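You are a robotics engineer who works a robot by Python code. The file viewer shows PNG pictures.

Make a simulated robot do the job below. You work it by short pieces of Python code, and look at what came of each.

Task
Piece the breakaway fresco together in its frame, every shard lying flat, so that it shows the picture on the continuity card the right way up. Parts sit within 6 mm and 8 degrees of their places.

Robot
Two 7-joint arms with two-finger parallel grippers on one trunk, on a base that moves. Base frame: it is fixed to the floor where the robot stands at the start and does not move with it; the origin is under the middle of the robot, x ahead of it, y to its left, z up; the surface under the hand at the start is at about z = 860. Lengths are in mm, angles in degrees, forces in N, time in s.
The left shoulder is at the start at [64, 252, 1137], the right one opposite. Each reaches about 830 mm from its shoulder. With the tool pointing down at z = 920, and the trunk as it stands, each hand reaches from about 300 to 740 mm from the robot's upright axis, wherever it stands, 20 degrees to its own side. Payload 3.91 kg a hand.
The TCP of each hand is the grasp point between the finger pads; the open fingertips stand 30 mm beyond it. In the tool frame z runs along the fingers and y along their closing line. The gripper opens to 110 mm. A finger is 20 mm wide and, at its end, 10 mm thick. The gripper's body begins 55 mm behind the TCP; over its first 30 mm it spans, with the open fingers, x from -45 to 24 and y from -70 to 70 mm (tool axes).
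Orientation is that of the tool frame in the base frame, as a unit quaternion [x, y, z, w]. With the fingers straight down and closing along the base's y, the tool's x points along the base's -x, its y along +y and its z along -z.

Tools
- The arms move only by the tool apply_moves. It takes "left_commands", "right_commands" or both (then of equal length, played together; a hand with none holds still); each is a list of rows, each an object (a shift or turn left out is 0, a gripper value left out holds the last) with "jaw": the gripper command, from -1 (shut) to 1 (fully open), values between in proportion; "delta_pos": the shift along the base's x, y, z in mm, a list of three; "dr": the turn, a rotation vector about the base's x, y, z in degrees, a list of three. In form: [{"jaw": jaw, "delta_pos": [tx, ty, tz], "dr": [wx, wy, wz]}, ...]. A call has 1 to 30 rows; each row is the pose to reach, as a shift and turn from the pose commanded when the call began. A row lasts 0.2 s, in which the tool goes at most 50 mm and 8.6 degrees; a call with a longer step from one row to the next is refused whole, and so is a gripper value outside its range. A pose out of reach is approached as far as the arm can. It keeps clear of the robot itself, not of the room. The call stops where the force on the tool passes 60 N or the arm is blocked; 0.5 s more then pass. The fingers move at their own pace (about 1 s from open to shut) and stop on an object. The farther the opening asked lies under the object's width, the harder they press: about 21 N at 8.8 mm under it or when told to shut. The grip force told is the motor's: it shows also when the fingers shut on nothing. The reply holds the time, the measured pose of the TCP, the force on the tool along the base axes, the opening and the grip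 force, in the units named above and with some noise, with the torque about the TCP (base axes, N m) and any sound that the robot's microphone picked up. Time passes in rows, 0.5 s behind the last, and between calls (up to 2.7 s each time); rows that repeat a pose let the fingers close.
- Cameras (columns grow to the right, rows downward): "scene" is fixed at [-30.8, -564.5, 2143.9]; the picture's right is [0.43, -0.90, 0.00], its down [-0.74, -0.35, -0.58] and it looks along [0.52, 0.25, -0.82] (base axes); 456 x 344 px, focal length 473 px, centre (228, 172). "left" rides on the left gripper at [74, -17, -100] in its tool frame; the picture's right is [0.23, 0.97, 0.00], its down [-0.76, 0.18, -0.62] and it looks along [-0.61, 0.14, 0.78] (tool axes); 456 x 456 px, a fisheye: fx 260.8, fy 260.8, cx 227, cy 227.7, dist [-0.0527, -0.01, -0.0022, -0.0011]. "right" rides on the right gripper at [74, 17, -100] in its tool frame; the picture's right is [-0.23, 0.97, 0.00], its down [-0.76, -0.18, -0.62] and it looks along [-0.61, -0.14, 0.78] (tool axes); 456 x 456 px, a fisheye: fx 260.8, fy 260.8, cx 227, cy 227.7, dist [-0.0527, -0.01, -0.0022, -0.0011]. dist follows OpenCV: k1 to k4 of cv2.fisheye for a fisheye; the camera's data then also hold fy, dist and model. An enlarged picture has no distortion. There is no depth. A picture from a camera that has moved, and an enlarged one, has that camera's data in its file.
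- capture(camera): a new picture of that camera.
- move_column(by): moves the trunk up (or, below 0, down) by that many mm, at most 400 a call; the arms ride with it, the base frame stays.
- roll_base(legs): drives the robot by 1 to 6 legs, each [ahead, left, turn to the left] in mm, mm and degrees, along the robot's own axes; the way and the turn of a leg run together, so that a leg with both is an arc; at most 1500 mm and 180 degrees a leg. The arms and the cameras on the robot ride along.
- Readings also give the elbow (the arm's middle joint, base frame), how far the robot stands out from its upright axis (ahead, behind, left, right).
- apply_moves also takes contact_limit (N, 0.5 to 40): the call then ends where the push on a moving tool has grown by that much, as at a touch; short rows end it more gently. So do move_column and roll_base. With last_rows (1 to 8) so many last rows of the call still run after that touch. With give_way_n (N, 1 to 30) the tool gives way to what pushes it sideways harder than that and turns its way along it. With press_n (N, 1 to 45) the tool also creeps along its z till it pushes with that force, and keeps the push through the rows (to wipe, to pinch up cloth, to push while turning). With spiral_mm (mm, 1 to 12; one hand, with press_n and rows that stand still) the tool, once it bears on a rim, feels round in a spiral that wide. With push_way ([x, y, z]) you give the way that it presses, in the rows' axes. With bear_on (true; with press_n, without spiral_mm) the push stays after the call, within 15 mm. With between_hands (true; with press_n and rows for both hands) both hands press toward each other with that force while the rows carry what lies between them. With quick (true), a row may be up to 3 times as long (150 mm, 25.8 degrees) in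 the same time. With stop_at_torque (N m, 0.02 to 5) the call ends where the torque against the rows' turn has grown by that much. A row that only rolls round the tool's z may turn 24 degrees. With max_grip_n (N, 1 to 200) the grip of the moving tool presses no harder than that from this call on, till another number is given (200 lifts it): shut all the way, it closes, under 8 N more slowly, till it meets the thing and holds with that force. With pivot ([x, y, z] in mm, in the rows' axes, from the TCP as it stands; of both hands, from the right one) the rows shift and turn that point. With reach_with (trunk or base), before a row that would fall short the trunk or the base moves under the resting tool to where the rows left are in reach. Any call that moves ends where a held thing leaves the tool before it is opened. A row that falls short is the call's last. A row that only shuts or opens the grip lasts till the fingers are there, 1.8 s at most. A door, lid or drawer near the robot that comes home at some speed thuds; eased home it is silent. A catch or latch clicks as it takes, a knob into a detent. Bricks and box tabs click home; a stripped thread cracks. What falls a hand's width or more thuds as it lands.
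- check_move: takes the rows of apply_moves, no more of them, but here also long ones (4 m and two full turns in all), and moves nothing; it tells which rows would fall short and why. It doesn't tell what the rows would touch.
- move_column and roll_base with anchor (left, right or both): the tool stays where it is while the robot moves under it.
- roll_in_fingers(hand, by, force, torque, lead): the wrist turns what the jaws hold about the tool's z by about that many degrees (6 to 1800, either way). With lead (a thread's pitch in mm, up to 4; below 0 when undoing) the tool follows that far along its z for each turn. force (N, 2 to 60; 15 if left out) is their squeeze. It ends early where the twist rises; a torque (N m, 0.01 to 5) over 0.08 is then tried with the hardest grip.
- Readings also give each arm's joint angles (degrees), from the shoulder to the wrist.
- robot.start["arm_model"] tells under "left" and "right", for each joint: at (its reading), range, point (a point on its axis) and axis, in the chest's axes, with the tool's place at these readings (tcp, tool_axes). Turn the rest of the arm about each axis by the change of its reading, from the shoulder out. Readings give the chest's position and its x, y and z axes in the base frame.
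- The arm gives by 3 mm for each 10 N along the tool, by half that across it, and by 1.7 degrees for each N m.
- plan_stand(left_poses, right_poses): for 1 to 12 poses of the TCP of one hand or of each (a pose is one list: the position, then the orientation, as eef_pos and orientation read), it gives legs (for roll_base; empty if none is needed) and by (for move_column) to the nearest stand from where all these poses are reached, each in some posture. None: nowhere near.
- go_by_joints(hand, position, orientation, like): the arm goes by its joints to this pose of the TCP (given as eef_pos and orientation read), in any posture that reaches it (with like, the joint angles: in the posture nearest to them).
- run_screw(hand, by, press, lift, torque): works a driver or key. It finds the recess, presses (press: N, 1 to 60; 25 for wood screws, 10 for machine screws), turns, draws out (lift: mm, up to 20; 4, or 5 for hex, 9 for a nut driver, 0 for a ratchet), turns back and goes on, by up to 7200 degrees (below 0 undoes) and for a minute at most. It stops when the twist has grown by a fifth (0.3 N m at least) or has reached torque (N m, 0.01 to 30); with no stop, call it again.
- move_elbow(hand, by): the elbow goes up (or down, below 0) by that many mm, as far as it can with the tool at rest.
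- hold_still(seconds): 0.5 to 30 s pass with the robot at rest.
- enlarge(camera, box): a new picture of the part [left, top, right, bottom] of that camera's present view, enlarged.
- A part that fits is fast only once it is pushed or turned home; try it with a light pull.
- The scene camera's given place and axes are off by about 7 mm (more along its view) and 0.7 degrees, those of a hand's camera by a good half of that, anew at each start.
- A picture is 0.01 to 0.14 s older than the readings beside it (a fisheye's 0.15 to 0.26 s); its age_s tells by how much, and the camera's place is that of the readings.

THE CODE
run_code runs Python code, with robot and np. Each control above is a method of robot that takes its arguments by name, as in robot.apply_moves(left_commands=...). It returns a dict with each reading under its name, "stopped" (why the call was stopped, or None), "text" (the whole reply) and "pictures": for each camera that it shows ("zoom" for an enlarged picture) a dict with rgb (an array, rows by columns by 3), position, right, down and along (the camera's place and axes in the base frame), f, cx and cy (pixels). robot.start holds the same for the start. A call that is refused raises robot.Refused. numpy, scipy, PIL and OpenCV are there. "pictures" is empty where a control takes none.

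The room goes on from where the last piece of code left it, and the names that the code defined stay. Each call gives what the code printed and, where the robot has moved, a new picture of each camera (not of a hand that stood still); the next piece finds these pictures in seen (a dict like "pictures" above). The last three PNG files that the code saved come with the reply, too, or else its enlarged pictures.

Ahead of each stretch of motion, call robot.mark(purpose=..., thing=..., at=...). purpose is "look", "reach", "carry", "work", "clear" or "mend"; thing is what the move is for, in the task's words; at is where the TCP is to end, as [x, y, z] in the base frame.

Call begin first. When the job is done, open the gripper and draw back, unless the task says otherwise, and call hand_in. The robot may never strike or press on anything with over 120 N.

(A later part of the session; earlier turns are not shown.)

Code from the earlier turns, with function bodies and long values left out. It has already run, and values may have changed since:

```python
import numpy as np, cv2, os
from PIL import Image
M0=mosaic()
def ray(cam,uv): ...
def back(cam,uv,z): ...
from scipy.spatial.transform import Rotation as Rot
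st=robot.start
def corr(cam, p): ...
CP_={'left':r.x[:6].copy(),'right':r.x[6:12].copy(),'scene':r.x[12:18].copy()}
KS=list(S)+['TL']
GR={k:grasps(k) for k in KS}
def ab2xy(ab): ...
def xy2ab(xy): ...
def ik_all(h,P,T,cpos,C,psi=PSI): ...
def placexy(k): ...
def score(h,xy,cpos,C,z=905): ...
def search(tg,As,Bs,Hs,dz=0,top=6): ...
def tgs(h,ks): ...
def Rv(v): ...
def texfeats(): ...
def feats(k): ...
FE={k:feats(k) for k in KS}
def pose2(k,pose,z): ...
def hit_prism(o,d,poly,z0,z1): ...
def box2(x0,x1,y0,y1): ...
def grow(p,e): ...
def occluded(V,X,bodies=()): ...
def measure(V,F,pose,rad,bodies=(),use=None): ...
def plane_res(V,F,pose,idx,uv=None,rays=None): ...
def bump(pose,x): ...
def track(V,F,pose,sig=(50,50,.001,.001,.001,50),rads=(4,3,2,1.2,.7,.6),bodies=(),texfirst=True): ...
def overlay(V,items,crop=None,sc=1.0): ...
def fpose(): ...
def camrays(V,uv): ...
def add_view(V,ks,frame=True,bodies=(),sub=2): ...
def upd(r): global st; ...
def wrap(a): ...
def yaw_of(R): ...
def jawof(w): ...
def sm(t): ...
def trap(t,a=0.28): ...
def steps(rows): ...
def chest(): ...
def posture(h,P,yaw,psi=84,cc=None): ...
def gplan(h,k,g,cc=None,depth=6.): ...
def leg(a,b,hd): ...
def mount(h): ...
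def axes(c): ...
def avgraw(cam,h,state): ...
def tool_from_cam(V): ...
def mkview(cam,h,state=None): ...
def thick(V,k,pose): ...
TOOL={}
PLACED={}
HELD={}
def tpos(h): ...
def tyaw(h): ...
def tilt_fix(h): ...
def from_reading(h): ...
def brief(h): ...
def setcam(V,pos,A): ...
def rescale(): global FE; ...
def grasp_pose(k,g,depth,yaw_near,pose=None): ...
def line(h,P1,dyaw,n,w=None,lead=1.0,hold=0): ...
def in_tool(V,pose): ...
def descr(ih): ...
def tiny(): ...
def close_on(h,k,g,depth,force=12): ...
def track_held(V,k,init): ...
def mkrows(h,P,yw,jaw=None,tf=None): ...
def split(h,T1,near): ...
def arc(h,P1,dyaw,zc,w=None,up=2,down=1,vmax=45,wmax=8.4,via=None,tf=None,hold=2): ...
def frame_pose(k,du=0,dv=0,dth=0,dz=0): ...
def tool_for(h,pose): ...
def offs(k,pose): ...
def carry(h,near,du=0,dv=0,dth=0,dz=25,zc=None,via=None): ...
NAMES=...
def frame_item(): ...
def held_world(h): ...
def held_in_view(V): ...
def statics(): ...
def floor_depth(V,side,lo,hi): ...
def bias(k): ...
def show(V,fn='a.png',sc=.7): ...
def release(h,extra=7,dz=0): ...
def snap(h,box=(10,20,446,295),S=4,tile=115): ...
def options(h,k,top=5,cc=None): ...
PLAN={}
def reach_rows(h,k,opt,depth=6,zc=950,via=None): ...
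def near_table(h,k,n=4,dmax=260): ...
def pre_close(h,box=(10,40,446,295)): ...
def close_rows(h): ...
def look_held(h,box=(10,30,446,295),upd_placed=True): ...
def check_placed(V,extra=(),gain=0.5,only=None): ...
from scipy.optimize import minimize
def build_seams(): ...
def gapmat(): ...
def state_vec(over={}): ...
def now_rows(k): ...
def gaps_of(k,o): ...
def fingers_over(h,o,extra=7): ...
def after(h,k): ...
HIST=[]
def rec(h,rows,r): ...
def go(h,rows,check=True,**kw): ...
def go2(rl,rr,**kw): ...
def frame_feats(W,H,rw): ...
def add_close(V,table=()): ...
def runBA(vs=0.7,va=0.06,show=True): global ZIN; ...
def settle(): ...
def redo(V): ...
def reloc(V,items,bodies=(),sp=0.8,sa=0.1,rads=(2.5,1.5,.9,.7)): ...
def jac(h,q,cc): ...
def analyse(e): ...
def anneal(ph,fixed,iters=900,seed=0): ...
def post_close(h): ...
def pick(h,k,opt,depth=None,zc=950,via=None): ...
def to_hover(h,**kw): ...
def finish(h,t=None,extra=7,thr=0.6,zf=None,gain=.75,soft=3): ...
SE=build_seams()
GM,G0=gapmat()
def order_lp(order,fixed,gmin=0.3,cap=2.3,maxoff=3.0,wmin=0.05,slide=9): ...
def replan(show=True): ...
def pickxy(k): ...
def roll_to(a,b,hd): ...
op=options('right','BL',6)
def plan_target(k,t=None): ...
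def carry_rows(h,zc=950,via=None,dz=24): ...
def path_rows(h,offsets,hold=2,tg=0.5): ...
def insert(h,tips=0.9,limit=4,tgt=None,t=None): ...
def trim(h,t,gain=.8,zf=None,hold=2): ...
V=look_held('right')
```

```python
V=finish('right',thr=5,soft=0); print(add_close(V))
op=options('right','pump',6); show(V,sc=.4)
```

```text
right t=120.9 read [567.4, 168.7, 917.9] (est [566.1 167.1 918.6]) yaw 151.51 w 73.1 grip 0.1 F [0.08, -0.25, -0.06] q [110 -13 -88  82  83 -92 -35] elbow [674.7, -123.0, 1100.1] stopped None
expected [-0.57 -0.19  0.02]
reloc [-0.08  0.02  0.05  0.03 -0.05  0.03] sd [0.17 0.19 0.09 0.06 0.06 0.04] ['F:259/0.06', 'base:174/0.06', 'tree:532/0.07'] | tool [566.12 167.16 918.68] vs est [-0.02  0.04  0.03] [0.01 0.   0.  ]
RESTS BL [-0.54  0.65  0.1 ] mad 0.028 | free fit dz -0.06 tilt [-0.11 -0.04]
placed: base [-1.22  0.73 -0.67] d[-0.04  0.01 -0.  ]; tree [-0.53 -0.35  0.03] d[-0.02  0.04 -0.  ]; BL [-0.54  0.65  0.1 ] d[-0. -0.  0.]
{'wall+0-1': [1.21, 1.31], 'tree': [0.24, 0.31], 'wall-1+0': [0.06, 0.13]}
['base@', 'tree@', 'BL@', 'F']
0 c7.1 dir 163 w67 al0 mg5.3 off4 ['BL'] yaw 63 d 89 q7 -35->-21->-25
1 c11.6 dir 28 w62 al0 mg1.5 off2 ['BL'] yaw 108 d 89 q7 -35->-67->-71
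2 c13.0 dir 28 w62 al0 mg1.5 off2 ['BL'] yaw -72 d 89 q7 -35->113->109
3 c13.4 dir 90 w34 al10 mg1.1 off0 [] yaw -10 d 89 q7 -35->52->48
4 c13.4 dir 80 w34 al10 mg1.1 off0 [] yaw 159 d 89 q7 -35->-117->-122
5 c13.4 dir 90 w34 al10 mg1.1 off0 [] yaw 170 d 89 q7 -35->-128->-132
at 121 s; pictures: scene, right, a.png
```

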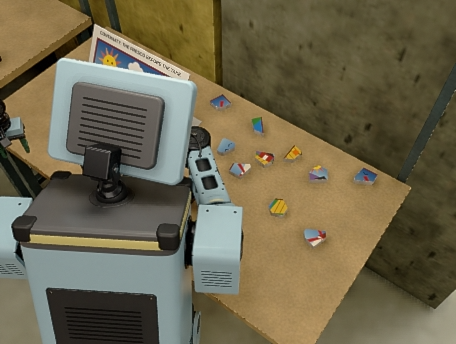

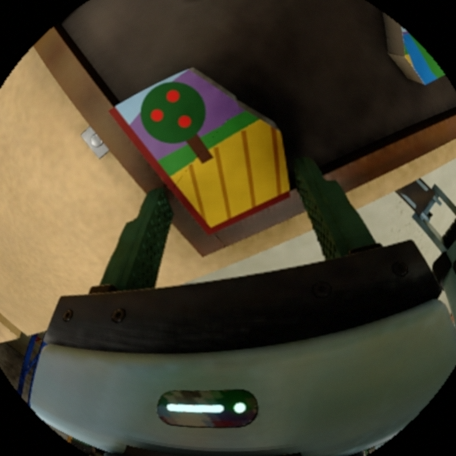

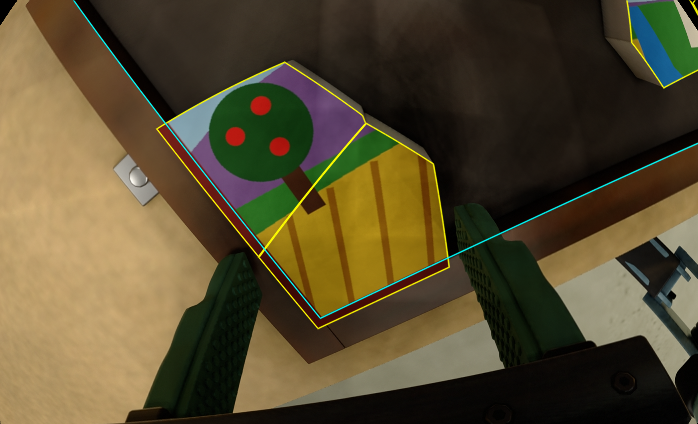

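```python
V=pick('right','pump',op[5],depth=5.9)
V=to_hover('right'); print(add_close(V)); show(V,sc=.4)
```

```text
rows 26 [43.8  1.3] turn 18
right t=126.1 read [937.6, -343.0, 904.1] (est [ 936.7 -343.9  904. ]) yaw 169.79 w 48.8 grip 0.1 F [0.0, -0.8, 0.3] q [ 107   62  -83   83   86  -87 -127] elbow [691.7, -528.4, 1112.9] stopped None
right t=128.1 read [937.7, -342.9, 904.1] (est [ 936.7 -343.9  904. ]) yaw 169.79 w 33.8 grip 12.9 F [0.05, 0.05, 0.22] q [ 107   62  -83   83   86  -87 -127] elbow [691.7, -528.4, 1112.9] stopped None
reloc [-0.5   0.78 -0.28 -0.01  0.02 -0.05] sd [0.26 0.24 0.18 0.05 0.06 0.06] ['river:85/0.06', 'roof:576/0.07'] | tool [ 936.23 -343.1   903.52] vs est [-0.51  0.83 -0.53] [-0.03 -0.13  0.16]
held pump z 0.38 [-0.08 -0.02 -0.01] moved [-0.21  0.59] 0.2 n 473 mad 0.036 inl 0.99 in tool: centre [ 8.75 -1.26] depth 6.33 tilt [ 0.13 -0.02] w 33.8 of 34.4
   outline {0: 0.0, 1: 0.16, 2: -0.01, 3: -0.04, 4: 0.15}
room pump 2.2 river 1.2 field 1.9 house 2.2 roof 2.2 hill 2.2 birds 1.5 bird1 2.2 mill 2.2 bladeR 2.0 TR 1.3 sunL 2.2 TL 1.2
target [-1.78 -0.57 -0.  ] {'wall+0-1': [0.05, 0.05], 'BL': [0.35, 0.42]} | past shards at [1.25 1.24 0.01] gap 2.72 | past wall at [0.24 1.55 0.01] wall 2.16 shards 1.67
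rows 25 [43.   6.5] turn 89.0
right t=133.2 read [546.6, 97.7, 935.0] (est [546.4  98.2 935.6]) yaw -101.77 w 33.8 grip 12.1 F [0.23, -0.06, -0.1] q [ 112   -3  -88  102   86  -94 -131] elbow [705.5, -164.3, 1106.0] stopped None
slip [ 0.01 -0.03 -0.05 -0.   -0.02  0.07] n 430 mad 0.016 in tool: centre [ 8.72 -1.25] depth 6.28 tilt [ 0.12 -0.04]
reloc [ 0.94 -1.08  0.35  0.09 -0.04  0.04] sd [0.15 0.12 0.15 0.04 0.05 0.02] ['F:181/0.16', 'sunT:481/0.07', 'cloud:339/0.07', 'tree:279/0.06', 'BL:654/0.03'] | tool [547.42  97.27 935.86] vs est [ 1.05 -0.95  0.23] [-0.01  0.14 -0.39]
OFFSET pump [ 2.01  2.47 -0.32 24.17] tilt [0.11 0.01]
placed: sunT [0.36 0.6  0.09] d[-0.01 -0.06 -0.17]; cloud [0.06 0.52 0.11] d[ 0.02 -0.01  0.05]; tree [-0.53 -0.34  0.05] d[0.   0.03 0.04]; BL [-0.54  0.66  0.1 ] d[-0.01  0.01 -0.  ]
['sunT@', 'cloud@', 'tree@', 'BL@', 'F']
at 134 s; pictures: scene, right, a.png
```

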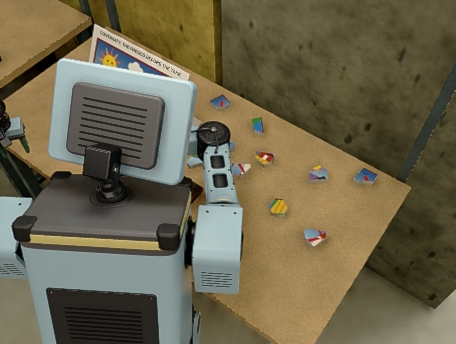

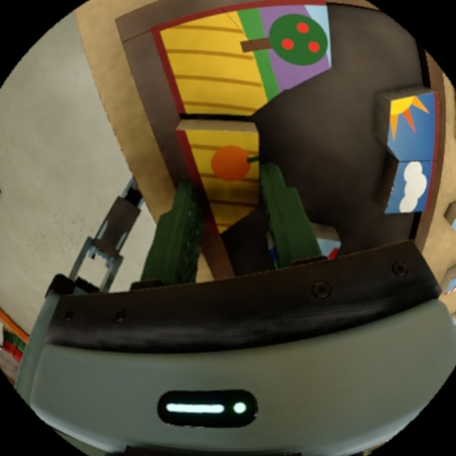

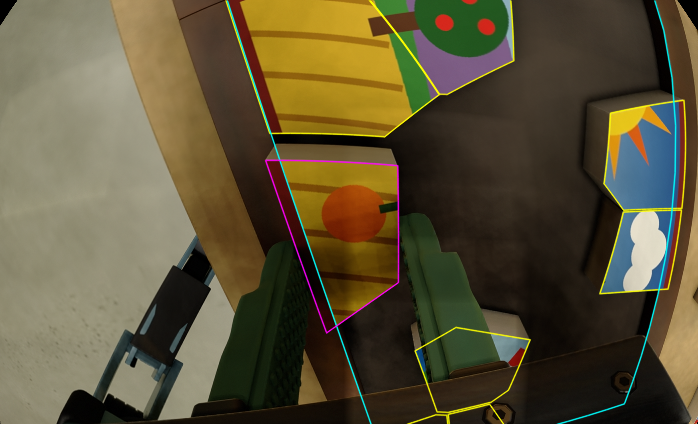

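```python
V=insert('right'); tiny()
```

```text
room pump 2.2 river 1.2 field 1.9 house 2.2 roof 2.2 hill 2.2 birds 1.5 bird1 2.2 mill 2.2 bladeR 2.0 TR 1.3 sunL 2.2 TL 1.3
target [-1.79 -0.57 -0.  ] {'wall+0-1': [0.05, 0.05], 'BL': [0.35, 0.42]} | past shards at [1.24 1.24 0.01] gap 2.72 | past wall at [0.23 1.55 0.01] wall 2.16 shards 1.67
fingers over set() final dz 0.3
right t=136.7 read [545.8, 102.9, 912.8] (est [545.2 101.6 912. ]) yaw -101.20 w 33.7 grip 12.4 F [0.33, 0.06, -0.16] q [ 110   -4  -90  101   83  -92 -132] elbow [705.1, -164.0, 1094.6] stopped None
slip [-0.02  0.   -0.02 -0.02  0.04  0.03] n 430 mad 0.014 in tool: centre [ 8.72 -1.26] depth 6.26 tilt [ 0.16 -0.  ]
reloc [ 0.13  0.2   0.66  0.05 -0.01  0.03] sd [0.17 0.13 0.15 0.06 0.07 0.03] ['F:71/0.32', 'sunT:286/0.06', 'cloud:218/0.08', 'tree:310/0.07', 'BL:626/0.03'] | tool [545.34 101.85 912.58] vs est [0.17 0.27 0.6 ] [-0.08  0.03  0.12]
OFFSET pump [-2.04 -0.52  0.15  0.86] tilt [0.13 0.11]
placed: sunT [0.37 0.58 0.04] d[ 0.02 -0.05 -0.14]; cloud [0.06 0.54 0.13] d[-0.    0.04  0.08]; tree [-0.51 -0.35  0.09] d[ 0.02 -0.01  0.08]; BL [-0.52  0.7   0.09] d[ 0.03  0.09 -0.01]
{'wall+0-1': [0.01, 0.2], 'BL': [0.16, 0.11]} F [1.17, -0.12, -0.17]
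right cmd [ -2.2   4.3 -23.9] [ 0.01 -0.06  0.32] err [ 0.17  0.27  0.6  -0.08  0.03  0.12] 
   dq read [-2.  -0.8 -2.2 -1.2 -2.5  1.7 -0.8] 
   dq err  [ 0.06 -0.06  0.06 -0.13  0.13 -0.08 -0.2 ] null [ 0.54  0.   -0.44 -0.    0.44  0.57  0.07]
at 137 s; pictures: scene, right, n.png
```

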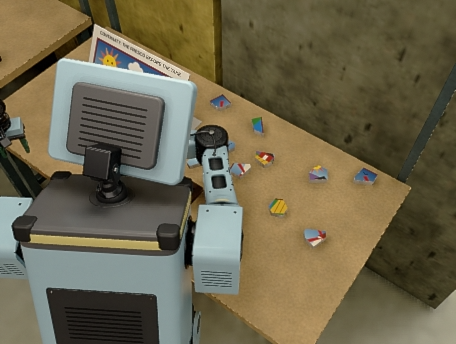

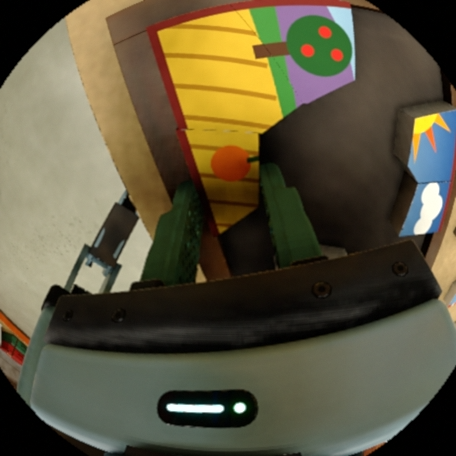

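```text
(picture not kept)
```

```python
V=finish('right',thr=.8); print(add_close(V))
replan(); op=options('right','river',8); tiny()
```

```text
right t=138.2 read [545.8, 102.8, 912.8] (est [545.3 101.8 912.6]) yaw -101.20 w 40.5 grip 0.1 F [0.18, 0.17, -0.1] q [ 110   -4  -90  101   83  -92 -132] elbow [705.1, -164.0, 1094.6] stopped None
expected [-2.04 -0.52  0.15]
reloc [-0.03 -0.05  0.08  0.05  0.01  0.03] sd [0.17 0.13 0.14 0.06 0.07 0.03] ['F:74/0.34', 'sunT:286/0.06', 'cloud:218/0.06', 'tree:310/0.06', 'BL:663/0.04'] | tool [545.32 101.86 912.61] vs est [-0.02  0.01  0.03] [-0.01  0.02  0.01]
RESTS pump [-1.92 -0.23  0.13] mad 0.031 | free fit dz -0.09 tilt [-0.11  0.14]
placed: sunT [0.37 0.57 0.01] d[ 0.01 -0.03 -0.06]; cloud [0.06 0.55 0.15] d[0.01 0.03 0.04]; tree [-0.51 -0.34  0.11] d[0.02 0.01 0.04]; BL [-0.52  0.72  0.09] d[ 0.01  0.04 -0.  ]; pump [-1.92 -0.23  0.13] d[-0. -0. -0.]
{'wall+0-1': [0.31, 0.47], 'BL': [0.18, 0.16]}
['sunT@', 'cloud@', 'tree@', 'BL@', 'pump@', 'F']
room river 1.2 field 1.8 house 2.2 roof 2.0 hill 2.2 birds 1.5 bird1 2.2 mill 2.2 bladeR 2.0 TR 1.3 sunL 2.2 TL 1.3
0 c8.6 dir 14 w75 al0 mg6.8 off5 ['BR'] yaw 131 d -129 q7 -132->-94->136
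1 c12.3 dir 14 w75 al0 mg6.8 off5 ['BR'] yaw -49 d 231 q7 -132->86->-44
2 c18.1 dir 97 w35 al7 mg1.5 off0 ['base'] yaw 35 d 231 q7 -132->5->-130
3 c18.2 dir 90 w35 al7 mg1.5 off0 ['base'] yaw 27 d 231 q7 -132->13->-122
4 c19.0 dir 90 w38 al0 mg8.3 off25 ['BR', 'base', 'edgeR'] yaw 27 d 231 q7 -132->0->-119
5 c19.7 dir 97 w34 al7 mg1.5 off4 ['base'] yaw 35 d 231 q7 -132->6->-130
6 c21.0 dir 90 w34 al7 mg1.5 off7 ['base'] yaw 27 d 231 q7 -132->14->-123
7 c24.5 dir 151 w68 al0 mg-2.2 off3 ['BR', 'base'] yaw -92 d 231 q7 -132->128->-1
at 138 s; pictures: scene, right, n.png
```

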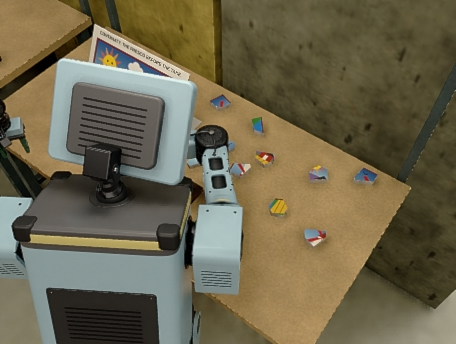

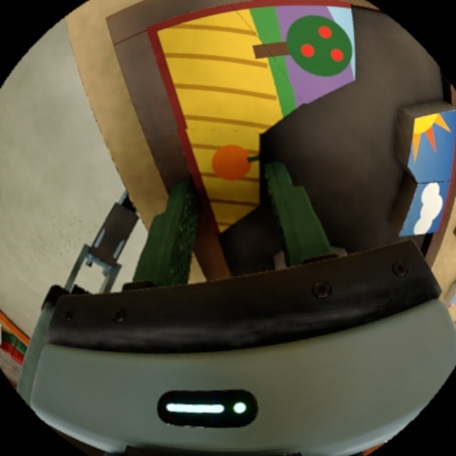

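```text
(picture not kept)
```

```python
Sc=corr(M0,CP_['scene'])
bl=back(Sc,np.array([492,616.]),861); br=back(Sc,np.array([1008,933.]),861); e=(bl-br)/np.linalg.norm(bl-br); tops=[]
for b,uv in ((br,(1140,447)),(bl,(568,145))):
    d=ray(Sc,np.array(uv,float)); tops.append(Sc['position']+d*((b-Sc['position'])@e)/(d@e))
print([np.r_[xy2ab(p[:2]),p[2]].round(0) for p in (br,bl,*tops)],xy2ab(back(Sc,np.array([1213,732.]),862)[:2]))
cu=(bl-br); cv_=(tops[0]-br+tops[1]-bl)/2
def card_dist(X):
    X=np.atleast_2d(X); s=np.clip((X-br)@cu/(cu@cu),0,1); t=np.clip((X-br)@cv_/(cv_@cv_),0,1)
    return np.linalg.norm(X-(br+s[:,None]*cu+t[:,None]*cv_),axis=1)-4
def parts(h,P,T,E,Sh):
    sg=1 if h=='right' else -1; W=P-T[:,2]*190
    out=dict(fing=([P+T@[0,y,z] for y in (-55,55) for z in (20,-15,-45)],22),body=([P+T@[x,y,z] for x in (-30,10) for y in (-58,0,58) for z in (-70,-110)],22),
      cam=([P+T@[82,17*sg,-108],P+T@[65,10*sg,-160]],33),wrist=([W],78),fore=(list(np.linspace(W,E,12)[2:]),55),upper=(list(np.linspace(E,Sh,8)),62))
    return out
def clear_card(h,poses,psi=84,cc=None):
    cpos,C=cc or chest(); Sh=cpos+C@[20,252*(1 if h=='left' else -1),0]; worst={}
    for P,T in poses:
        r=ik_all(h,P,T,cpos,C,np.array([float(psi)]))
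        if r is None: worst['reach']=-1; continue
        for nm,(X,rad) in parts(h,P,T,r[1][0],Sh).items(): worst[nm]=min(worst.get(nm,999),round(card_dist(np.array(X)).min()-rad))
    return worst
def row_poses(h,rows): return [(TOOL[h][0]+r['delta_pos'],Rv(r['dr'])@TOOL[h][1]) for r in rows]
for via in (None,ab2xy([720,-20]),ab2xy([700,-80])):
    rows,A=reach_rows('right','river',op[0],5.0,950,via); print(via,clear_card('right',row_poses('right',rows)))
tiny()
```

```text
[array([743., 192., 861.]), array([741., 614., 861.]), array([ 892.,  192., 1122.]), array([ 891.,  614., 1121.])] [932.2053 190.8797]
rows 28 [35.   8.1] turn -128
None {'fing': 22, 'body': 27, 'cam': 17, 'wrist': 45, 'fore': 118, 'upper': 189}
rows 28 [36.6  8.1] turn -128
[ 702.6803 -158.2417] {'fing': 84, 'body': 88, 'cam': 80, 'wrist': 104, 'fore': 180, 'upper': 189}
rows 28 [37.8  8.1] turn -128
[ 671.5031 -213.2688] {'fing': 115, 'body': 117, 'cam': 106, 'wrist': 127, 'fore': 182, 'upper': 189}
at 138 s; pictures: n.png
```

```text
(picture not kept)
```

```python
V=pick('right','river',op[0],depth=4.9,via=ab2xy([720,-20])); tiny()
```

```text
rows 28 [36.6  8.1] turn -128
right t=143.8 read [1013.5, -193.8, 905.0] (est [1013.5 -195.5  905. ]) yaw 131.23 w 89.1 grip 0.1 F [-0.2, -0.1, 0.4] q [110  31 -83  46  83 -89 -94] elbow [751.6, -355.6, 1107.3] stopped None
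right t=145.4 read [1013.5, -194.0, 904.9] (est [1013.5 -195.5  905. ]) yaw 131.23 w 75.0 grip 12.5 F [0.11, 0.08, 0.1] q [110  31 -83  46  83 -89 -94] elbow [751.6, -355.6, 1107.3] stopped None
reloc [-0.15  0.81 -0.13  0.02 -0.01 -0.03] sd [0.44 0.25 0.39 0.07 0.06 0.07] ['house:335/0.07'] | tool [1013.42 -194.63  905.15] vs est [-0.1   0.87  0.1 ] [-0.06  0.18 -0.03]
held river z -0.3 [-0.13  0.06 -0.04] moved [0.12 0.42] 0.06 n 279 mad 0.035 inl 0.96 in tool: centre [-7.65 -6.86] depth 4.69 tilt [0.01 0.32] w 75.0 of 75.4
   outline {0: -0.01, 1: 0.24, 2: 0.27, 3: 0.05, 4: -0.04}
at 145 s; pictures: scene, right, n.png
```

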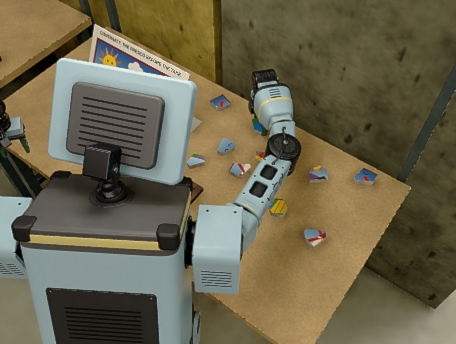

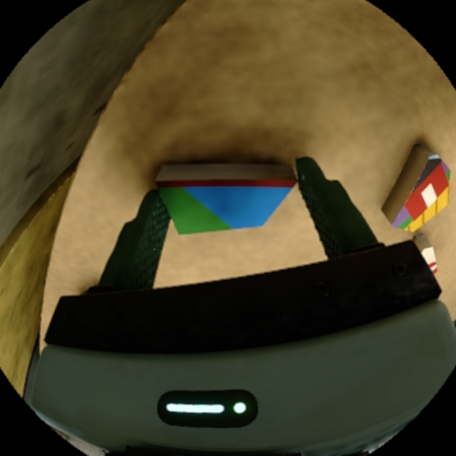

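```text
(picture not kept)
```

```python
def to_hover(h,**kw):
    rows=carry_rows(h,**kw); c=clear_card(h,row_poses(h,rows)); print('card',c)
    if min(c.values())<35: raise RuntimeError('card')
    r=go(h,rows); settle(); V=look_held(h); print(gaps_of(HELD[h][0],offs(HELD[h][0],held_world(h)))); add_close(V); return V
V=to_hover('right',via=ab2xy([750,0])); show(V,sc=.5)
```

```text
room river 1.2 field 1.8 house 2.2 roof 2.0 hill 2.2 birds 1.5 bird1 2.2 mill 2.2 bladeR 2.0 TR 1.3 sunL 2.2 TL 1.3
target [-0. -0. -0.] {'wall+0-1': [0.62, 0.62], 'BR': [1.28, 1.25], 'base': [2.4, 1.8]} | past shards at [-1.33 -0.82 -0.04] gap 2.46 | past wall at [-0.56  1.01 -0.13] wall 1.55 shards 0.79
rows 28 [34.6  8.1] turn -128.7
card {'fing': 140, 'body': 116, 'cam': 209, 'wrist': 101, 'fore': 178, 'upper': 215}
right t=151.1 read [516.1, 12.3, 937.1] (est [517.2  12.1 937.3]) yaw 2.75 w 75.0 grip 12.3 F [0.08, -0.03, -0.06] q [106   5 -85 123  84 -99 136] elbow [725.1, -210.4, 1079.2] stopped None
slip [ 0.13  0.05  0.06  0.01 -0.    0.01] n 182 mad 0.009 in tool: centre [-7.78 -6.82] depth 4.75 tilt [0.01 0.3 ]
reloc [-0.56 -0.88 -0.59 -0.03  0.04 -0.04] sd [0.17 0.18 0.13 0.03 0.06 0.03] ['F:319/0.17', 'BR:192/0.06', 'edgeR:39/0.13', 'base:312/0.06', 'tree:9/0.54', 'BL:495/0.03', 'pump:201/0.10'] | tool [516.57  11.09 936.7 ] vs est [-0.63 -0.97 -0.63] [-0.03  0.2   0.33]
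OFFSET river [-0.35 -1.2   0.31 23.41] tilt [0.19 0.01]
placed: BR [-0.01  0.07 -0.1 ] d[-0.09 -0.01 -0.12]; base [-1.19  0.72 -0.62] d[ 0.08 -0.02  0.12]; BL [-0.52  0.72  0.11] d[-0.01 -0.    0.07]; pump [-1.96 -0.27  0.12] d[-0.11 -0.11 -0.03]
{'wall+0-1': [-0.81, -0.39], 'BR': [1.97, 1.7], 'base': [3.63, 2.8]}
at 152 s; pictures: scene, right, a.png
```

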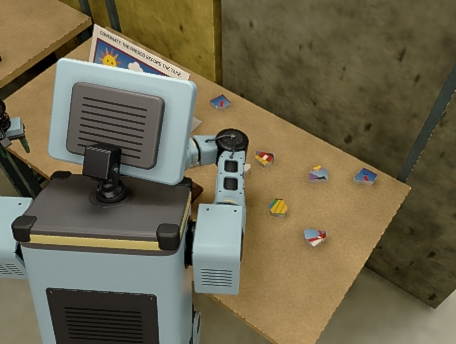

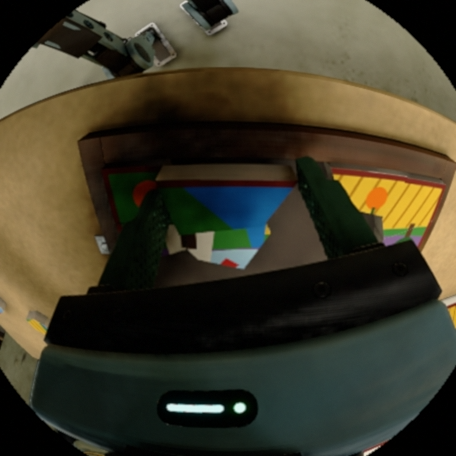

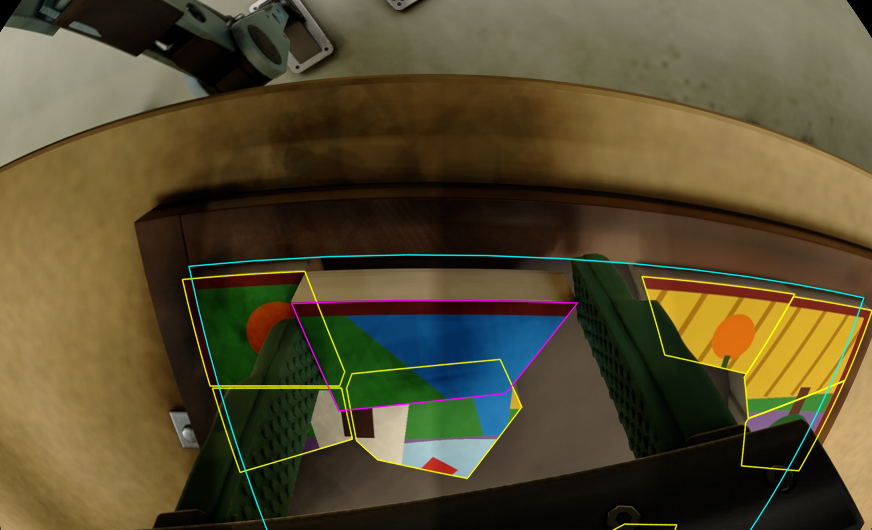

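```python
V=insert('right',t=(0.5,-0.1,0)); tiny()
```

```text
room river 1.2 field 1.9 house 2.2 roof 2.0 hill 2.2 birds 1.6 bird1 2.2 mill 2.2 bladeR 2.0 TR 1.3 sunL 2.2 TL 1.3
target [ 0.5 -0.1  0. ] {'wall+0-1': [0.52, 0.52], 'BR': [0.8, 0.74], 'base': [2.53, 1.98]} | past shards at [-1.36 -0.82 -0.04] gap 2.47 | past wall at [-0.53  1.01 -0.12] wall 1.56 shards 0.80
fingers over {'BR'} final dz 5.7
right t=154.4 read [519.0, 10.5, 918.9] (est [517.4  10.1 918.9]) yaw 2.29 w 75.0 grip 12.5 F [-0.4, -0.36, -0.65] q [105   6 -87 123  81 -98 136] elbow [725.4, -212.2, 1073.0] stopped None
slip [-0.02 -0.01  0.01  0.02  0.03 -0.01] n 182 mad 0.009 in tool: centre [-7.75 -6.83] depth 4.76 tilt [-0.01  0.29]
reloc [ 0.54  0.33 -0.18 -0.04 -0.01  0.07] sd [0.16 0.18 0.13 0.04 0.07 0.03] ['F:244/0.14', 'BR:174/0.07', 'edgeR:54/0.10', 'base:294/0.06', 'BL:289/0.03', 'pump:202/0.04'] | tool [518.    10.43 918.76] vs est [ 0.57  0.35 -0.17] [ 0.01  0.12 -0.19]
OFFSET river [ 0.11  0.25 -0.19  5.47] tilt [ 0.25 -0.02]
placed: BR [-0.01  0.06 -0.16] d[-0.01 -0.01 -0.13]; base [-1.17  0.7  -0.61] d[ 0.05 -0.06  0.02]; BL [-0.52  0.72  0.11] d[0.   0.02 0.01]; pump [-1.99 -0.29  0.12] d[-0.06 -0.05 -0.  ]
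{'wall+0-1': [1.01, 0.75], 'BR': [1.07, 1.09], 'base': [2.03, 1.65]} F [0.05, -0.12, -0.73]
right cmd [  0.9  -1.  -17.8] [ 0.01 -0.1  -0.31] err [ 0.57  0.35 -0.17  0.01  0.12 -0.19] 
   dq read [-1.7  0.6 -2.1 -0.1 -2.7  1.2 -0.2] 
   dq err  [-0.05  0.08  0.04 -0.13  0.03  0.07 -0.02] null [ 0.58  0.03 -0.42 -0.    0.3   0.62  0.1 ]
at 155 s; pictures: scene, right, n.png
```

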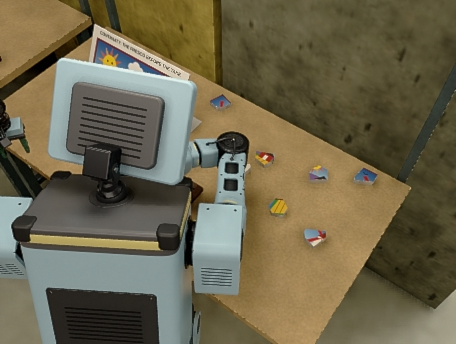

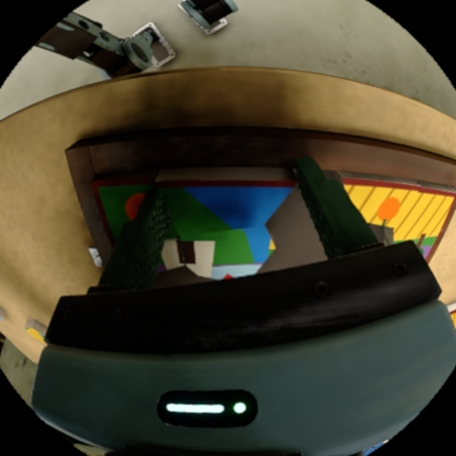

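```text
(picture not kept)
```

```python
V=finish('right',thr=.8); add_close(V)
replan(); op=options('right','field',6); tiny()
```

```text
right t=156.2 read [519.0, 10.6, 918.8] (est [518.   10.4 918.8]) yaw 2.29 w 81.9 grip 0.1 F [-0.13, -0.19, -0.11] q [105   6 -87 123  81 -98 136] elbow [725.4, -212.2, 1073.0] stopped None
expected [ 0.11  0.25 -0.19]
reloc [ 0.07  0.04 -0.03 -0.02  0.05  0.04] sd [0.16 0.17 0.13 0.04 0.07 0.03] ['F:283/0.14', 'BR:194/0.07', 'edgeR:73/0.08', 'base:364/0.07', 'BL:246/0.03', 'pump:165/0.03'] | tool [517.99  10.49 918.67] vs est [-0.01  0.05 -0.09] [ 0.03  0.05 -0.02]
RESTS river [ 0.22  1.96 -1.09] mad 0.080 | free fit dz 0.09 tilt [0.65 0.75]
placed: BR [-0.01  0.02 -0.23] d[ 0.01 -0.08 -0.14]; base [-1.17  0.76 -0.67] d[-0.    0.15 -0.12]; BL [-0.52  0.73  0.1 ] d[ 0.02  0.02 -0.06]; pump [-2.   -0.31  0.11] d[-0.03 -0.05 -0.02]; river [ 0.22  1.96 -1.09] d[-0. -0.  0.]
{'wall+0-1': [3.37, 1.9], 'BR': [0.33, 0.93], 'base': [0.1, 0.47]}
room field 1.9 house 2.2 roof 2.0 hill 2.2 birds 1.6 bird1 2.2 mill 2.2 bladeR 1.9 TR 1.3 sunL 2.2 TL 1.3
0 c8.7 dir 79 w58 al0 mg5.3 off6 ['pump'] yaw -83 d 151 q7 136->142->61
1 c8.7 dir 79 w58 al0 mg7.7 off6 ['pump'] yaw -83 d 151 q7 136->143->61
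2 c9.6 dir 28 w53 al2 mg4.6 off0 ['base', 'pump', 'river'] yaw 46 d 151 q7 136->16->-66
3 c10.1 dir 26 w53 al2 mg4.6 off1 ['base', 'pump', 'river'] yaw 44 d 151 q7 136->19->-64
4 c10.4 dir 28 w53 al0 mg8.2 off7 ['base', 'pump'] yaw 46 d 151 q7 136->15->-68
5 c10.5 dir 151 w52 al3 mg3.8 off0 ['pump', 'river'] yaw -11 d 151 q7 136->72->-9
at 156 s; pictures: scene, right, n.png
```

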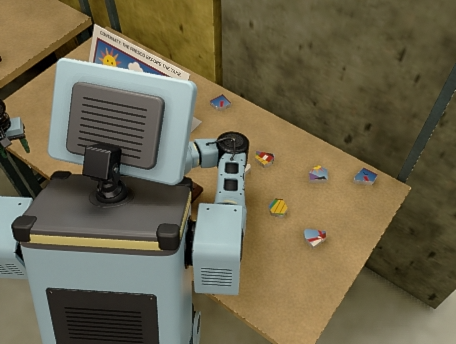

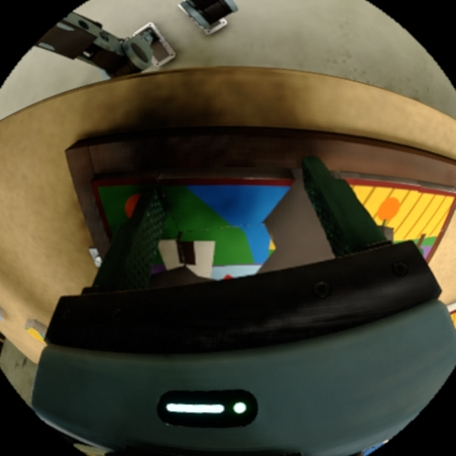

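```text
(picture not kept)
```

```python
Image.fromarray((255*(V['rgb'][480:1020,300:1400]/255.)**.6).astype(np.uint8)).save('b.png')
def options(h,k,top=5,cc=None):
    out=[]; q7=st[h+'_joint angles'][6]
    for g in GR[k]:
        blk=sorted(set(g['blk'])&set(PLACED))
        for o in gplan(h,k,g,cc):
            lim=max(abs(o['qa'][6]),abs(o['qb'][6])); turn=abs(o['qa'][6]-q7)
            c=g['cost']+(4+g['off']*.7 if blk else 0)+max(0,lim-150)*.6+turn*.012+abs(o['d'])*.015
            out.append((c,g,o,blk))
    out.sort(key=lambda a:a[0])
    for i,(c,g,o,blk) in enumerate(out[:top]): print(i,'c%.1f dir %.0f w%.0f al%.0f mg%.1f off%.1f'%(c,np.degrees(np.arctan2(g['ey'][1],g['ey'][0]))%180,g['w'],g['al'],g['mg'],g['off']),blk,'yaw %.0f d %.0f q7 %.0f->%.0f->%.0f'%(o['yaw'],o['d'],q7,o['qa'][6],o['qb'][6]))
    return out
def pick(h,k,opt,depth=None,zc=950,via=None):
    depth=depth or (4.9 if opt[3] else 5.9)
    rows,A=reach_rows(h,k,opt,depth,zc,via); rows=rows[:-1]; c=clear_card(h,row_poses(h,rows)); print('card',c)
    if min(c.values())<35: raise RuntimeError('card')
    robot.mark(purpose='reach',thing=NAMES[k],at=A.round(1).tolist())
    r=go(h,rows)
    if r['stopped']: raise RuntimeError('stopped')
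    go(h,[dict(jaw=-1.,delta_pos=[0,0,0],dr=[0,0,0])]*4,check=False,max_grip_n=12)
    return post_close(h)
V=pick('right','field',op[2],via=ab2xy([740,-30]))
V=to_hover('right',via=ab2xy([740,0])); show(V,sc=.5)
```

```text
rows 30 [28.2 23.4] turn 404
card {'fing': 140, 'body': 164, 'cam': 172, 'wrist': 208, 'fore': 211, 'upper': 216}
NOT RUN: right hand would fall short: row 14, 15, 16, 17 (row 14: joint 3, 7 at its end (1 is at the shoulder); short by 6.0 mm and 81.0 degrees; another posture of the arm reaches the last pose; with reach_with the robot looks for a place from which the rows are in reach)
Traceback (most recent call last):
  File "code81", line 23, in <module>
    V=pick('right','field',op[2],via=ab2xy([740,-30]))
  File "code81", line 19, in pick
    r=go(h,rows)
  File "code49", line 11, in go
    if 'every row is in reach' not in t: print('NOT RUN:',t); raise RuntimeError('reach')
                                                              ^^^^^^^^^^^^^^^^^^^^^^^^^^^
RuntimeError: reach
at 156 s; pictures: scene, b.png
```

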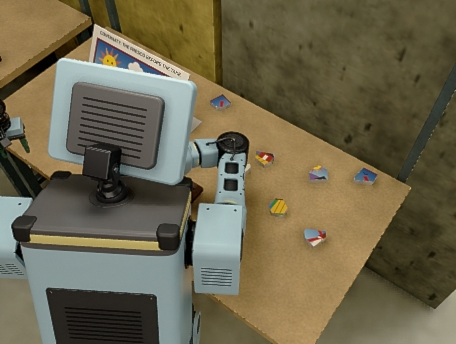

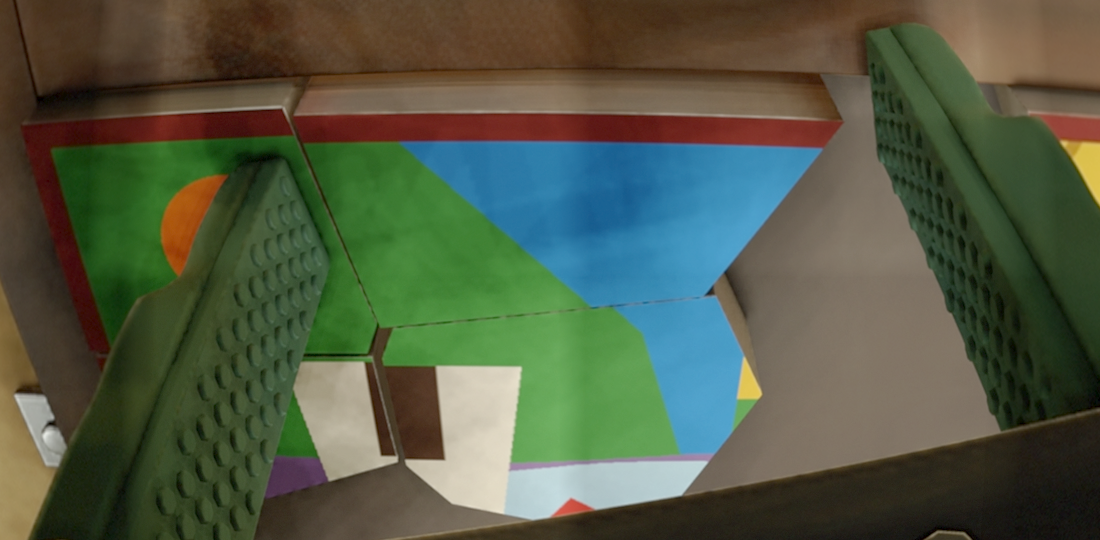

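```python
def reach_rows(h,k,opt,depth=6,zc=950,via=None):
    c,g,o,blk=opt; A,y=grasp_pose(k,g,depth,o['yaw']); sg=-1 if h=='right' else 1; q7=st[h+'_joint angles'][6]
    drift=wrap(posture(h,A,tyaw(h))[6]-posture(h,tpos(h),tyaw(h))[6]); dy=wrap(y-tyaw(h))
    dy+=360*np.round((sg*(o['qa'][6]-q7-drift)-dy)/360)
    PLAN[h]=dict(k=k,g=g,d=o['d'],depth=depth,blk=blk)
    rows=arc(h,A,dy,zc,w=g['w']+14,down=2,via=via); print('rows',len(rows),np.round(steps(rows),1),'turn',round(dy)); return rows,A
V=pick('right','field',op[2],via=ab2xy([740,-30]))
V=to_hover('right',via=ab2xy([740,0])); show(V,sc=.5)
```

```text
rows 21 [45.2  4.1] turn 44
card {'fing': 172, 'body': 178, 'cam': 291, 'wrist': 208, 'fore': 211, 'upper': 216}
right t=160.4 read [728.9, -372.3, 905.3] (est [ 729.5 -372.6  905. ]) yaw 45.90 w 66.7 grip 0.0 F [0.5, 1.1, -0.3] q [ 95  91 -77 132  84 -83  18] elbow [570.3, -632.8, 1131.2] stopped None
right t=161.9 read [729.0, -372.3, 905.3] (est [ 729.5 -372.6  905. ]) yaw 45.90 w 51.8 grip 12.8 F [0.19, -0.12, 0.01] q [ 95  91 -77 133  84 -83  18] elbow [570.3, -632.8, 1131.2] stopped None
reloc [-0.93  0.32  0.44  0.01 -0.02 -0.02] sd [0.23 0.28 0.24 0.06 0.05 0.05] ['roof:184/0.11', 'mill:141/0.16'] | tool [ 728.63 -372.31  906.09] vs est [-0.88  0.32  1.05] [ 0.09 -0.15 -0.06]
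held field z -0.83 [0.15 0.07 0.07] moved [-0.61  0.51] -0.12 n 573 mad 0.034 inl 0.99 in tool: centre [ 4.87 -1.58] depth 4.02 tilt [-0.21 -0.28] w 51.8 of 52.8
   outline {0: -0.0, 1: 0.19, 2: -0.01, 3: 0.1, 4: 0.02, 5: -0.09, 6: -0.03}
room field 1.9 house 2.2 roof 2.0 hill 2.2 birds 1.6 bird1 2.2 mill 2.2 bladeR 1.9 TR 1.3 sunL 2.2 TL 1.3
target [-0.84 -0.34 -0.  ] {'wall+0-1': [0.28, 0.28], 'river': [0.35, 1.04], 'pump': [2.24, 2.17], 'base': [1.5, 1.23]} | past shards at [-2.78  2.53  0.01] gap 1.73 | past wall at [-2.19  1.72 -0.  ] wall 2.34 shards 1.56
rows 30 [28.5  8.7] turn 150.9
card {'fing': 109, 'body': 138, 'cam': 148, 'wrist': 182, 'fore': 196, 'upper': 208}
right t=168.0 read [549.0, 55.0, 937.4] (est [548.5  55.  938. ]) yaw -162.98 w 51.8 grip 12.4 F [-0.24, 0.13, -0.57] q [109   3 -86 112  85 -96 -67] elbow [725.6, -201.0, 1097.1] stopped None
slip [ 0.04  0.01  0.1   0.01 -0.1   0.04] n 528 mad 0.009 in tool: centre [ 4.9  -1.57] depth 4.12 tilt [-0.31 -0.3 ]
reloc [ 0.02 -0.66 -0.44  0.06 -0.1  -0.16] sd [0.13 0.11 0.05 0.03 0.05 0.02] ['F:265/0.18', 'BR:177/0.09', 'edgeR:302/0.07', 'base:372/0.06', 'tree:533/0.06', 'BL:816/0.04', 'pump:388/0.04', 'river:36/0.04'] | tool [548.72  54.62 937.39] vs est [ 0.18 -0.37 -0.58] [ 0.08  0.22 -0.01]
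OFFSET field [-2.49  2.71  0.04 23.51] tilt [ 0.12 -0.09]
placed: BR [-0.01  0.   -0.26] d[-0.01 -0.05 -0.1 ]; edgeR [-0.74 -0.22  0.07] d[ 0.06 -0.03 -0.13]; base [-1.15  0.78 -0.7 ] d[ 0.04  0.04 -0.07]; tree [-0.51 -0.35  0.06] d[-0.   -0.03 -0.11]; BL [-0.53  0.71  0.11] d[-0.03 -0.04  0.03]; pump [-2.01 -0.32  0.1 ] d[-0.03 -0.02 -0.02]
{'wall+0-1': [3.32, 3.34], 'river': [3.26, 3.98], 'pump': [2.23, 2.19], 'base': [1.7, 1.4]}
at 169 s; pictures: scene, right, a.png
```

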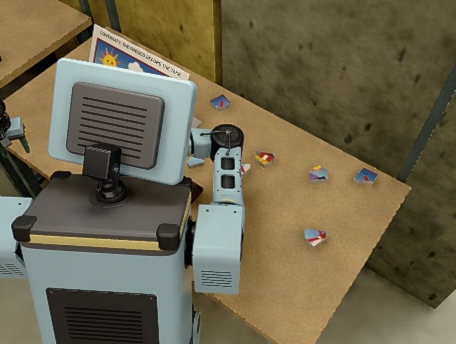

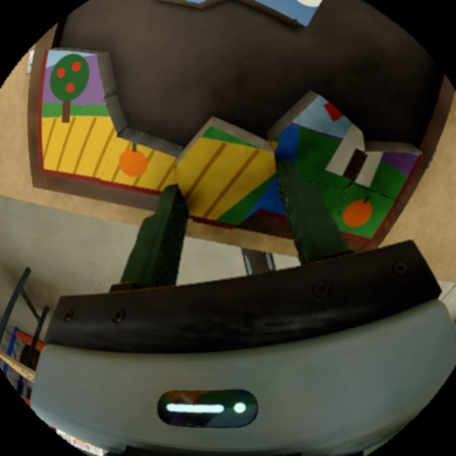

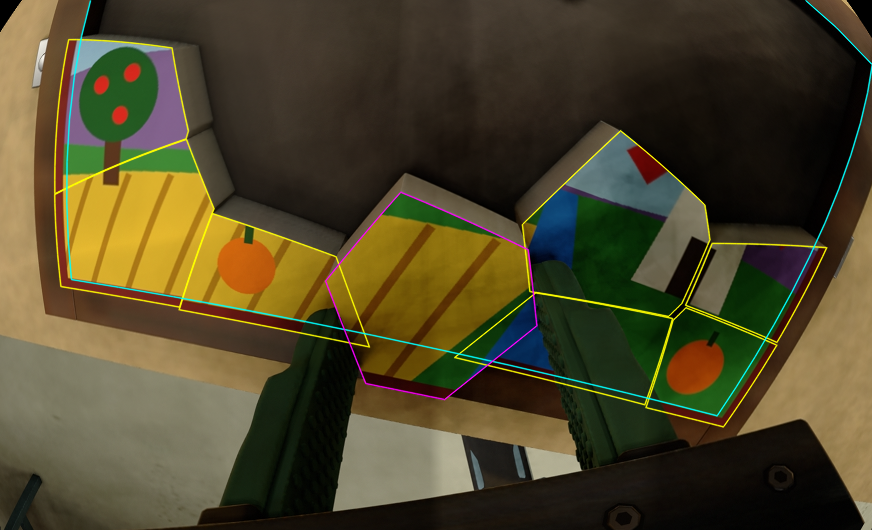

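```python
V=insert('right',t=(-1.2,-.3,0)); tiny()
```

```text
room field 1.9 house 2.2 roof 2.0 hill 2.2 birds 1.6 bird1 2.2 mill 2.2 bladeR 1.9 TR 1.3 sunL 2.2 TL 1.3
target [-1.2 -0.3  0. ] {'wall+0-1': [0.32, 0.32], 'river': [0.69, 1.38], 'pump': [1.95, 1.89], 'base': [1.84, 1.55]} | past shards at [-2.77  2.51  0.  ] gap 1.75 | past wall at [-2.25  1.73 -0.  ] wall 2.35 shards 1.62
fingers over {'pump', 'base', 'river'} final dz 5.0
right t=171.3 read [546.1, 54.1, 918.4] (est [545.5  54.  918.9]) yaw -162.98 w 51.8 grip 12.2 F [-0.08, 0.28, -0.57] q [108   3 -88 112  82 -94 -67] elbow [722.5, -198.4, 1088.5] stopped None
slip [ 0.02 -0.01  0.04  0.06 -0.05  0.02] n 528 mad 0.009 in tool: centre [ 4.92 -1.56] depth 4.16 tilt [-0.38 -0.25]
reloc [ 0.71 -0.24 -0.27  0.03 -0.06  0.03] sd [0.12 0.1  0.05 0.02 0.05 0.02] ['F:204/0.18', 'BR:158/0.10', 'edgeR:301/0.06', 'base:383/0.04', 'tree:533/0.06', 'BL:817/0.03', 'pump:374/0.03', 'river:51/0.06'] | tool [546.27  53.75 918.56] vs est [ 0.81 -0.23 -0.34] [0.07 0.06 0.01]
OFFSET field [-1.16  0.5   0.04  4.72] tilt [ 0.07 -0.17]
placed: BR [ 0.03  0.09 -0.07] d[0.1  0.23 0.49]; edgeR [-0.72 -0.24  0.06] d[ 0.03 -0.06 -0.03]; base [-1.14  0.79 -0.73] d[ 0.01  0.02 -0.05]; tree [-0.51 -0.35  0.02] d[-0.    0.01 -0.08]; BL [-0.54  0.7   0.11] d[-0.03 -0.03 -0.01]; pump [-2.02 -0.33  0.08] d[-0.   -0.02 -0.03]
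{'wall+0-1': [1.11, 1.12], 'river': [1.03, 1.74], 'pump': [2.36, 2.33], 'base': [1.48, 1.17]} F [0.06, 0.06, -0.26]
right cmd [ -3.3  -0.6 -18.5] [-0.04 -0.06 -0.04] err [ 0.81 -0.23 -0.34  0.07  0.06  0.01] 
   dq read [-1.7  0.1 -1.9  0.2 -2.3  1.3  0.1] 
   dq err  [-0.05  0.17  0.    0.02 -0.05  0.09 -0.16] null [ 0.56  0.02 -0.45 -0.    0.36  0.59  0.08]
at 172 s; pictures: scene, right, n.png
```

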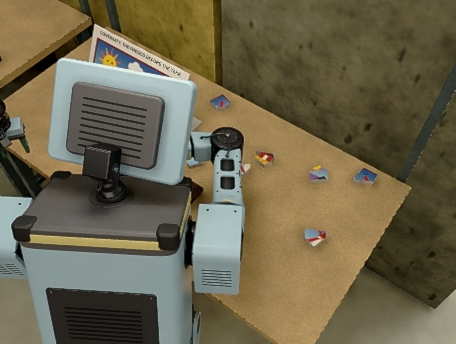

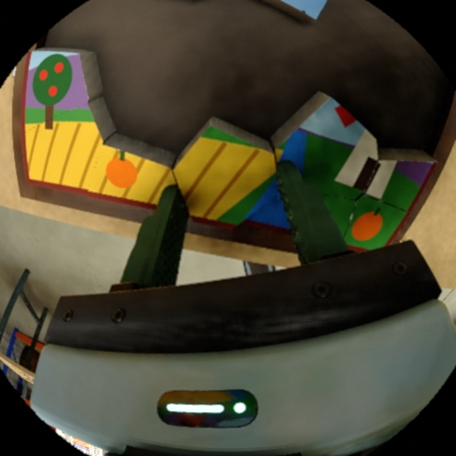

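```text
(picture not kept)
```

```python
V=finish('right',t=(-1.1,-.55,0),gain=.9,zf=4.8); add_close(V)
replan(); op=options('right','house',6); tiny()
```

```text
cmd [-0.96  0.2   0.08] [-0.05 -0.02 -0.02]
right t=173.4 read [544.8, 55.6, 918.3] (est [545.3  54.  918.6]) yaw -162.98 w 60.2 grip 0.0 F [0.07, -0.03, -0.22] q [108   2 -88 112  83 -95 -67] elbow [722.6, -197.2, 1087.7] stopped None
expected [-1.11 -0.45  0.  ]
reloc [-0.41  0.28  0.77  0.08 -0.03 -0.07] sd [0.12 0.1  0.05 0.02 0.05 0.02] ['F:210/0.20', 'BR:129/0.13', 'edgeR:301/0.05', 'base:356/0.05', 'tree:533/0.06', 'BL:817/0.03', 'pump:374/0.03', 'river:77/0.06'] | tool [544.94  54.45 919.37] vs est [-0.37  0.5   0.73] [-0.38 -0.18  0.02]
RESTS field [-1.94 -0.61  0.31] mad 0.039 | free fit dz 0.10 tilt [-0.43  0.3 ]
placed: BR [0.08 0.15 0.07] d[0.14 0.16 0.37]; edgeR [-0.72 -0.24  0.08] d[0.02 0.01 0.04]; base [-1.14  0.8  -0.75] d[ 0.01  0.02 -0.03]; tree [-0.51 -0.35 -0.01] d[ 0.    0.01 -0.06]; BL [-0.56  0.68  0.11] d[-0.03 -0.03  0.  ]; pump [-2.01 -0.34  0.11] d[ 0.   -0.01  0.04]; field [-1.94 -0.61  0.31] d[ 0.  0. -0.]
{'wall+0-1': [-0.06, 0.07], 'river': [1.07, 1.96], 'pump': [1.08, 1.21], 'base': [2.73, 2.3]}
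room house 1.9 roof 1.6 hill 2.2 birds 1.7 bird1 2.2 mill 2.2 bladeR 1.7 TR 1.3 sunL 2.2 TL 1.2
0 c9.0 dir 114 w52 al0 mg5.0 off4.3 ['field', 'pump'] yaw 103 d -0 q7 -67->-46->19
1 c16.1 dir 29 w64 al0 mg9.1 off10.2 ['BL'] yaw -162 d -0 q7 -67->-141->-79
2 c16.1 dir 29 w64 al0 mg6.9 off10.2 ['BL', 'tree'] yaw -162 d -0 q7 -67->-141->-79
3 c16.5 dir 29 w64 al0 mg6.9 off10.2 ['BL', 'tree'] yaw 18 d -0 q7 -67->39->101
4 c16.5 dir 29 w64 al0 mg9.1 off10.2 ['BL'] yaw 18 d -0 q7 -67->39->101
5 c16.6 dir 80 w55 al0 mg8.0 off10.9 ['field', 'pump'] yaw 69 d -0 q7 -67->-12->53
at 173 s; pictures: scene, right, n.png
```

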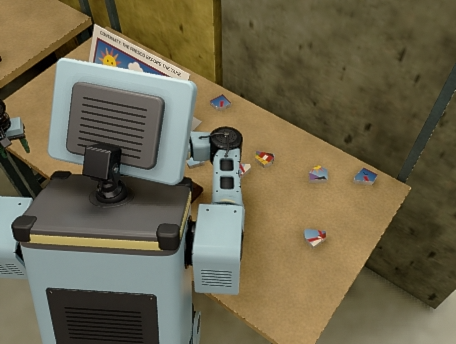

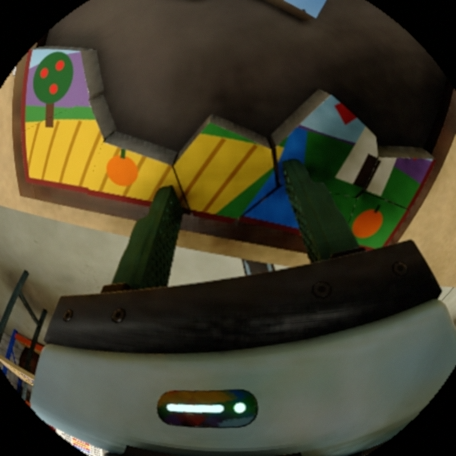

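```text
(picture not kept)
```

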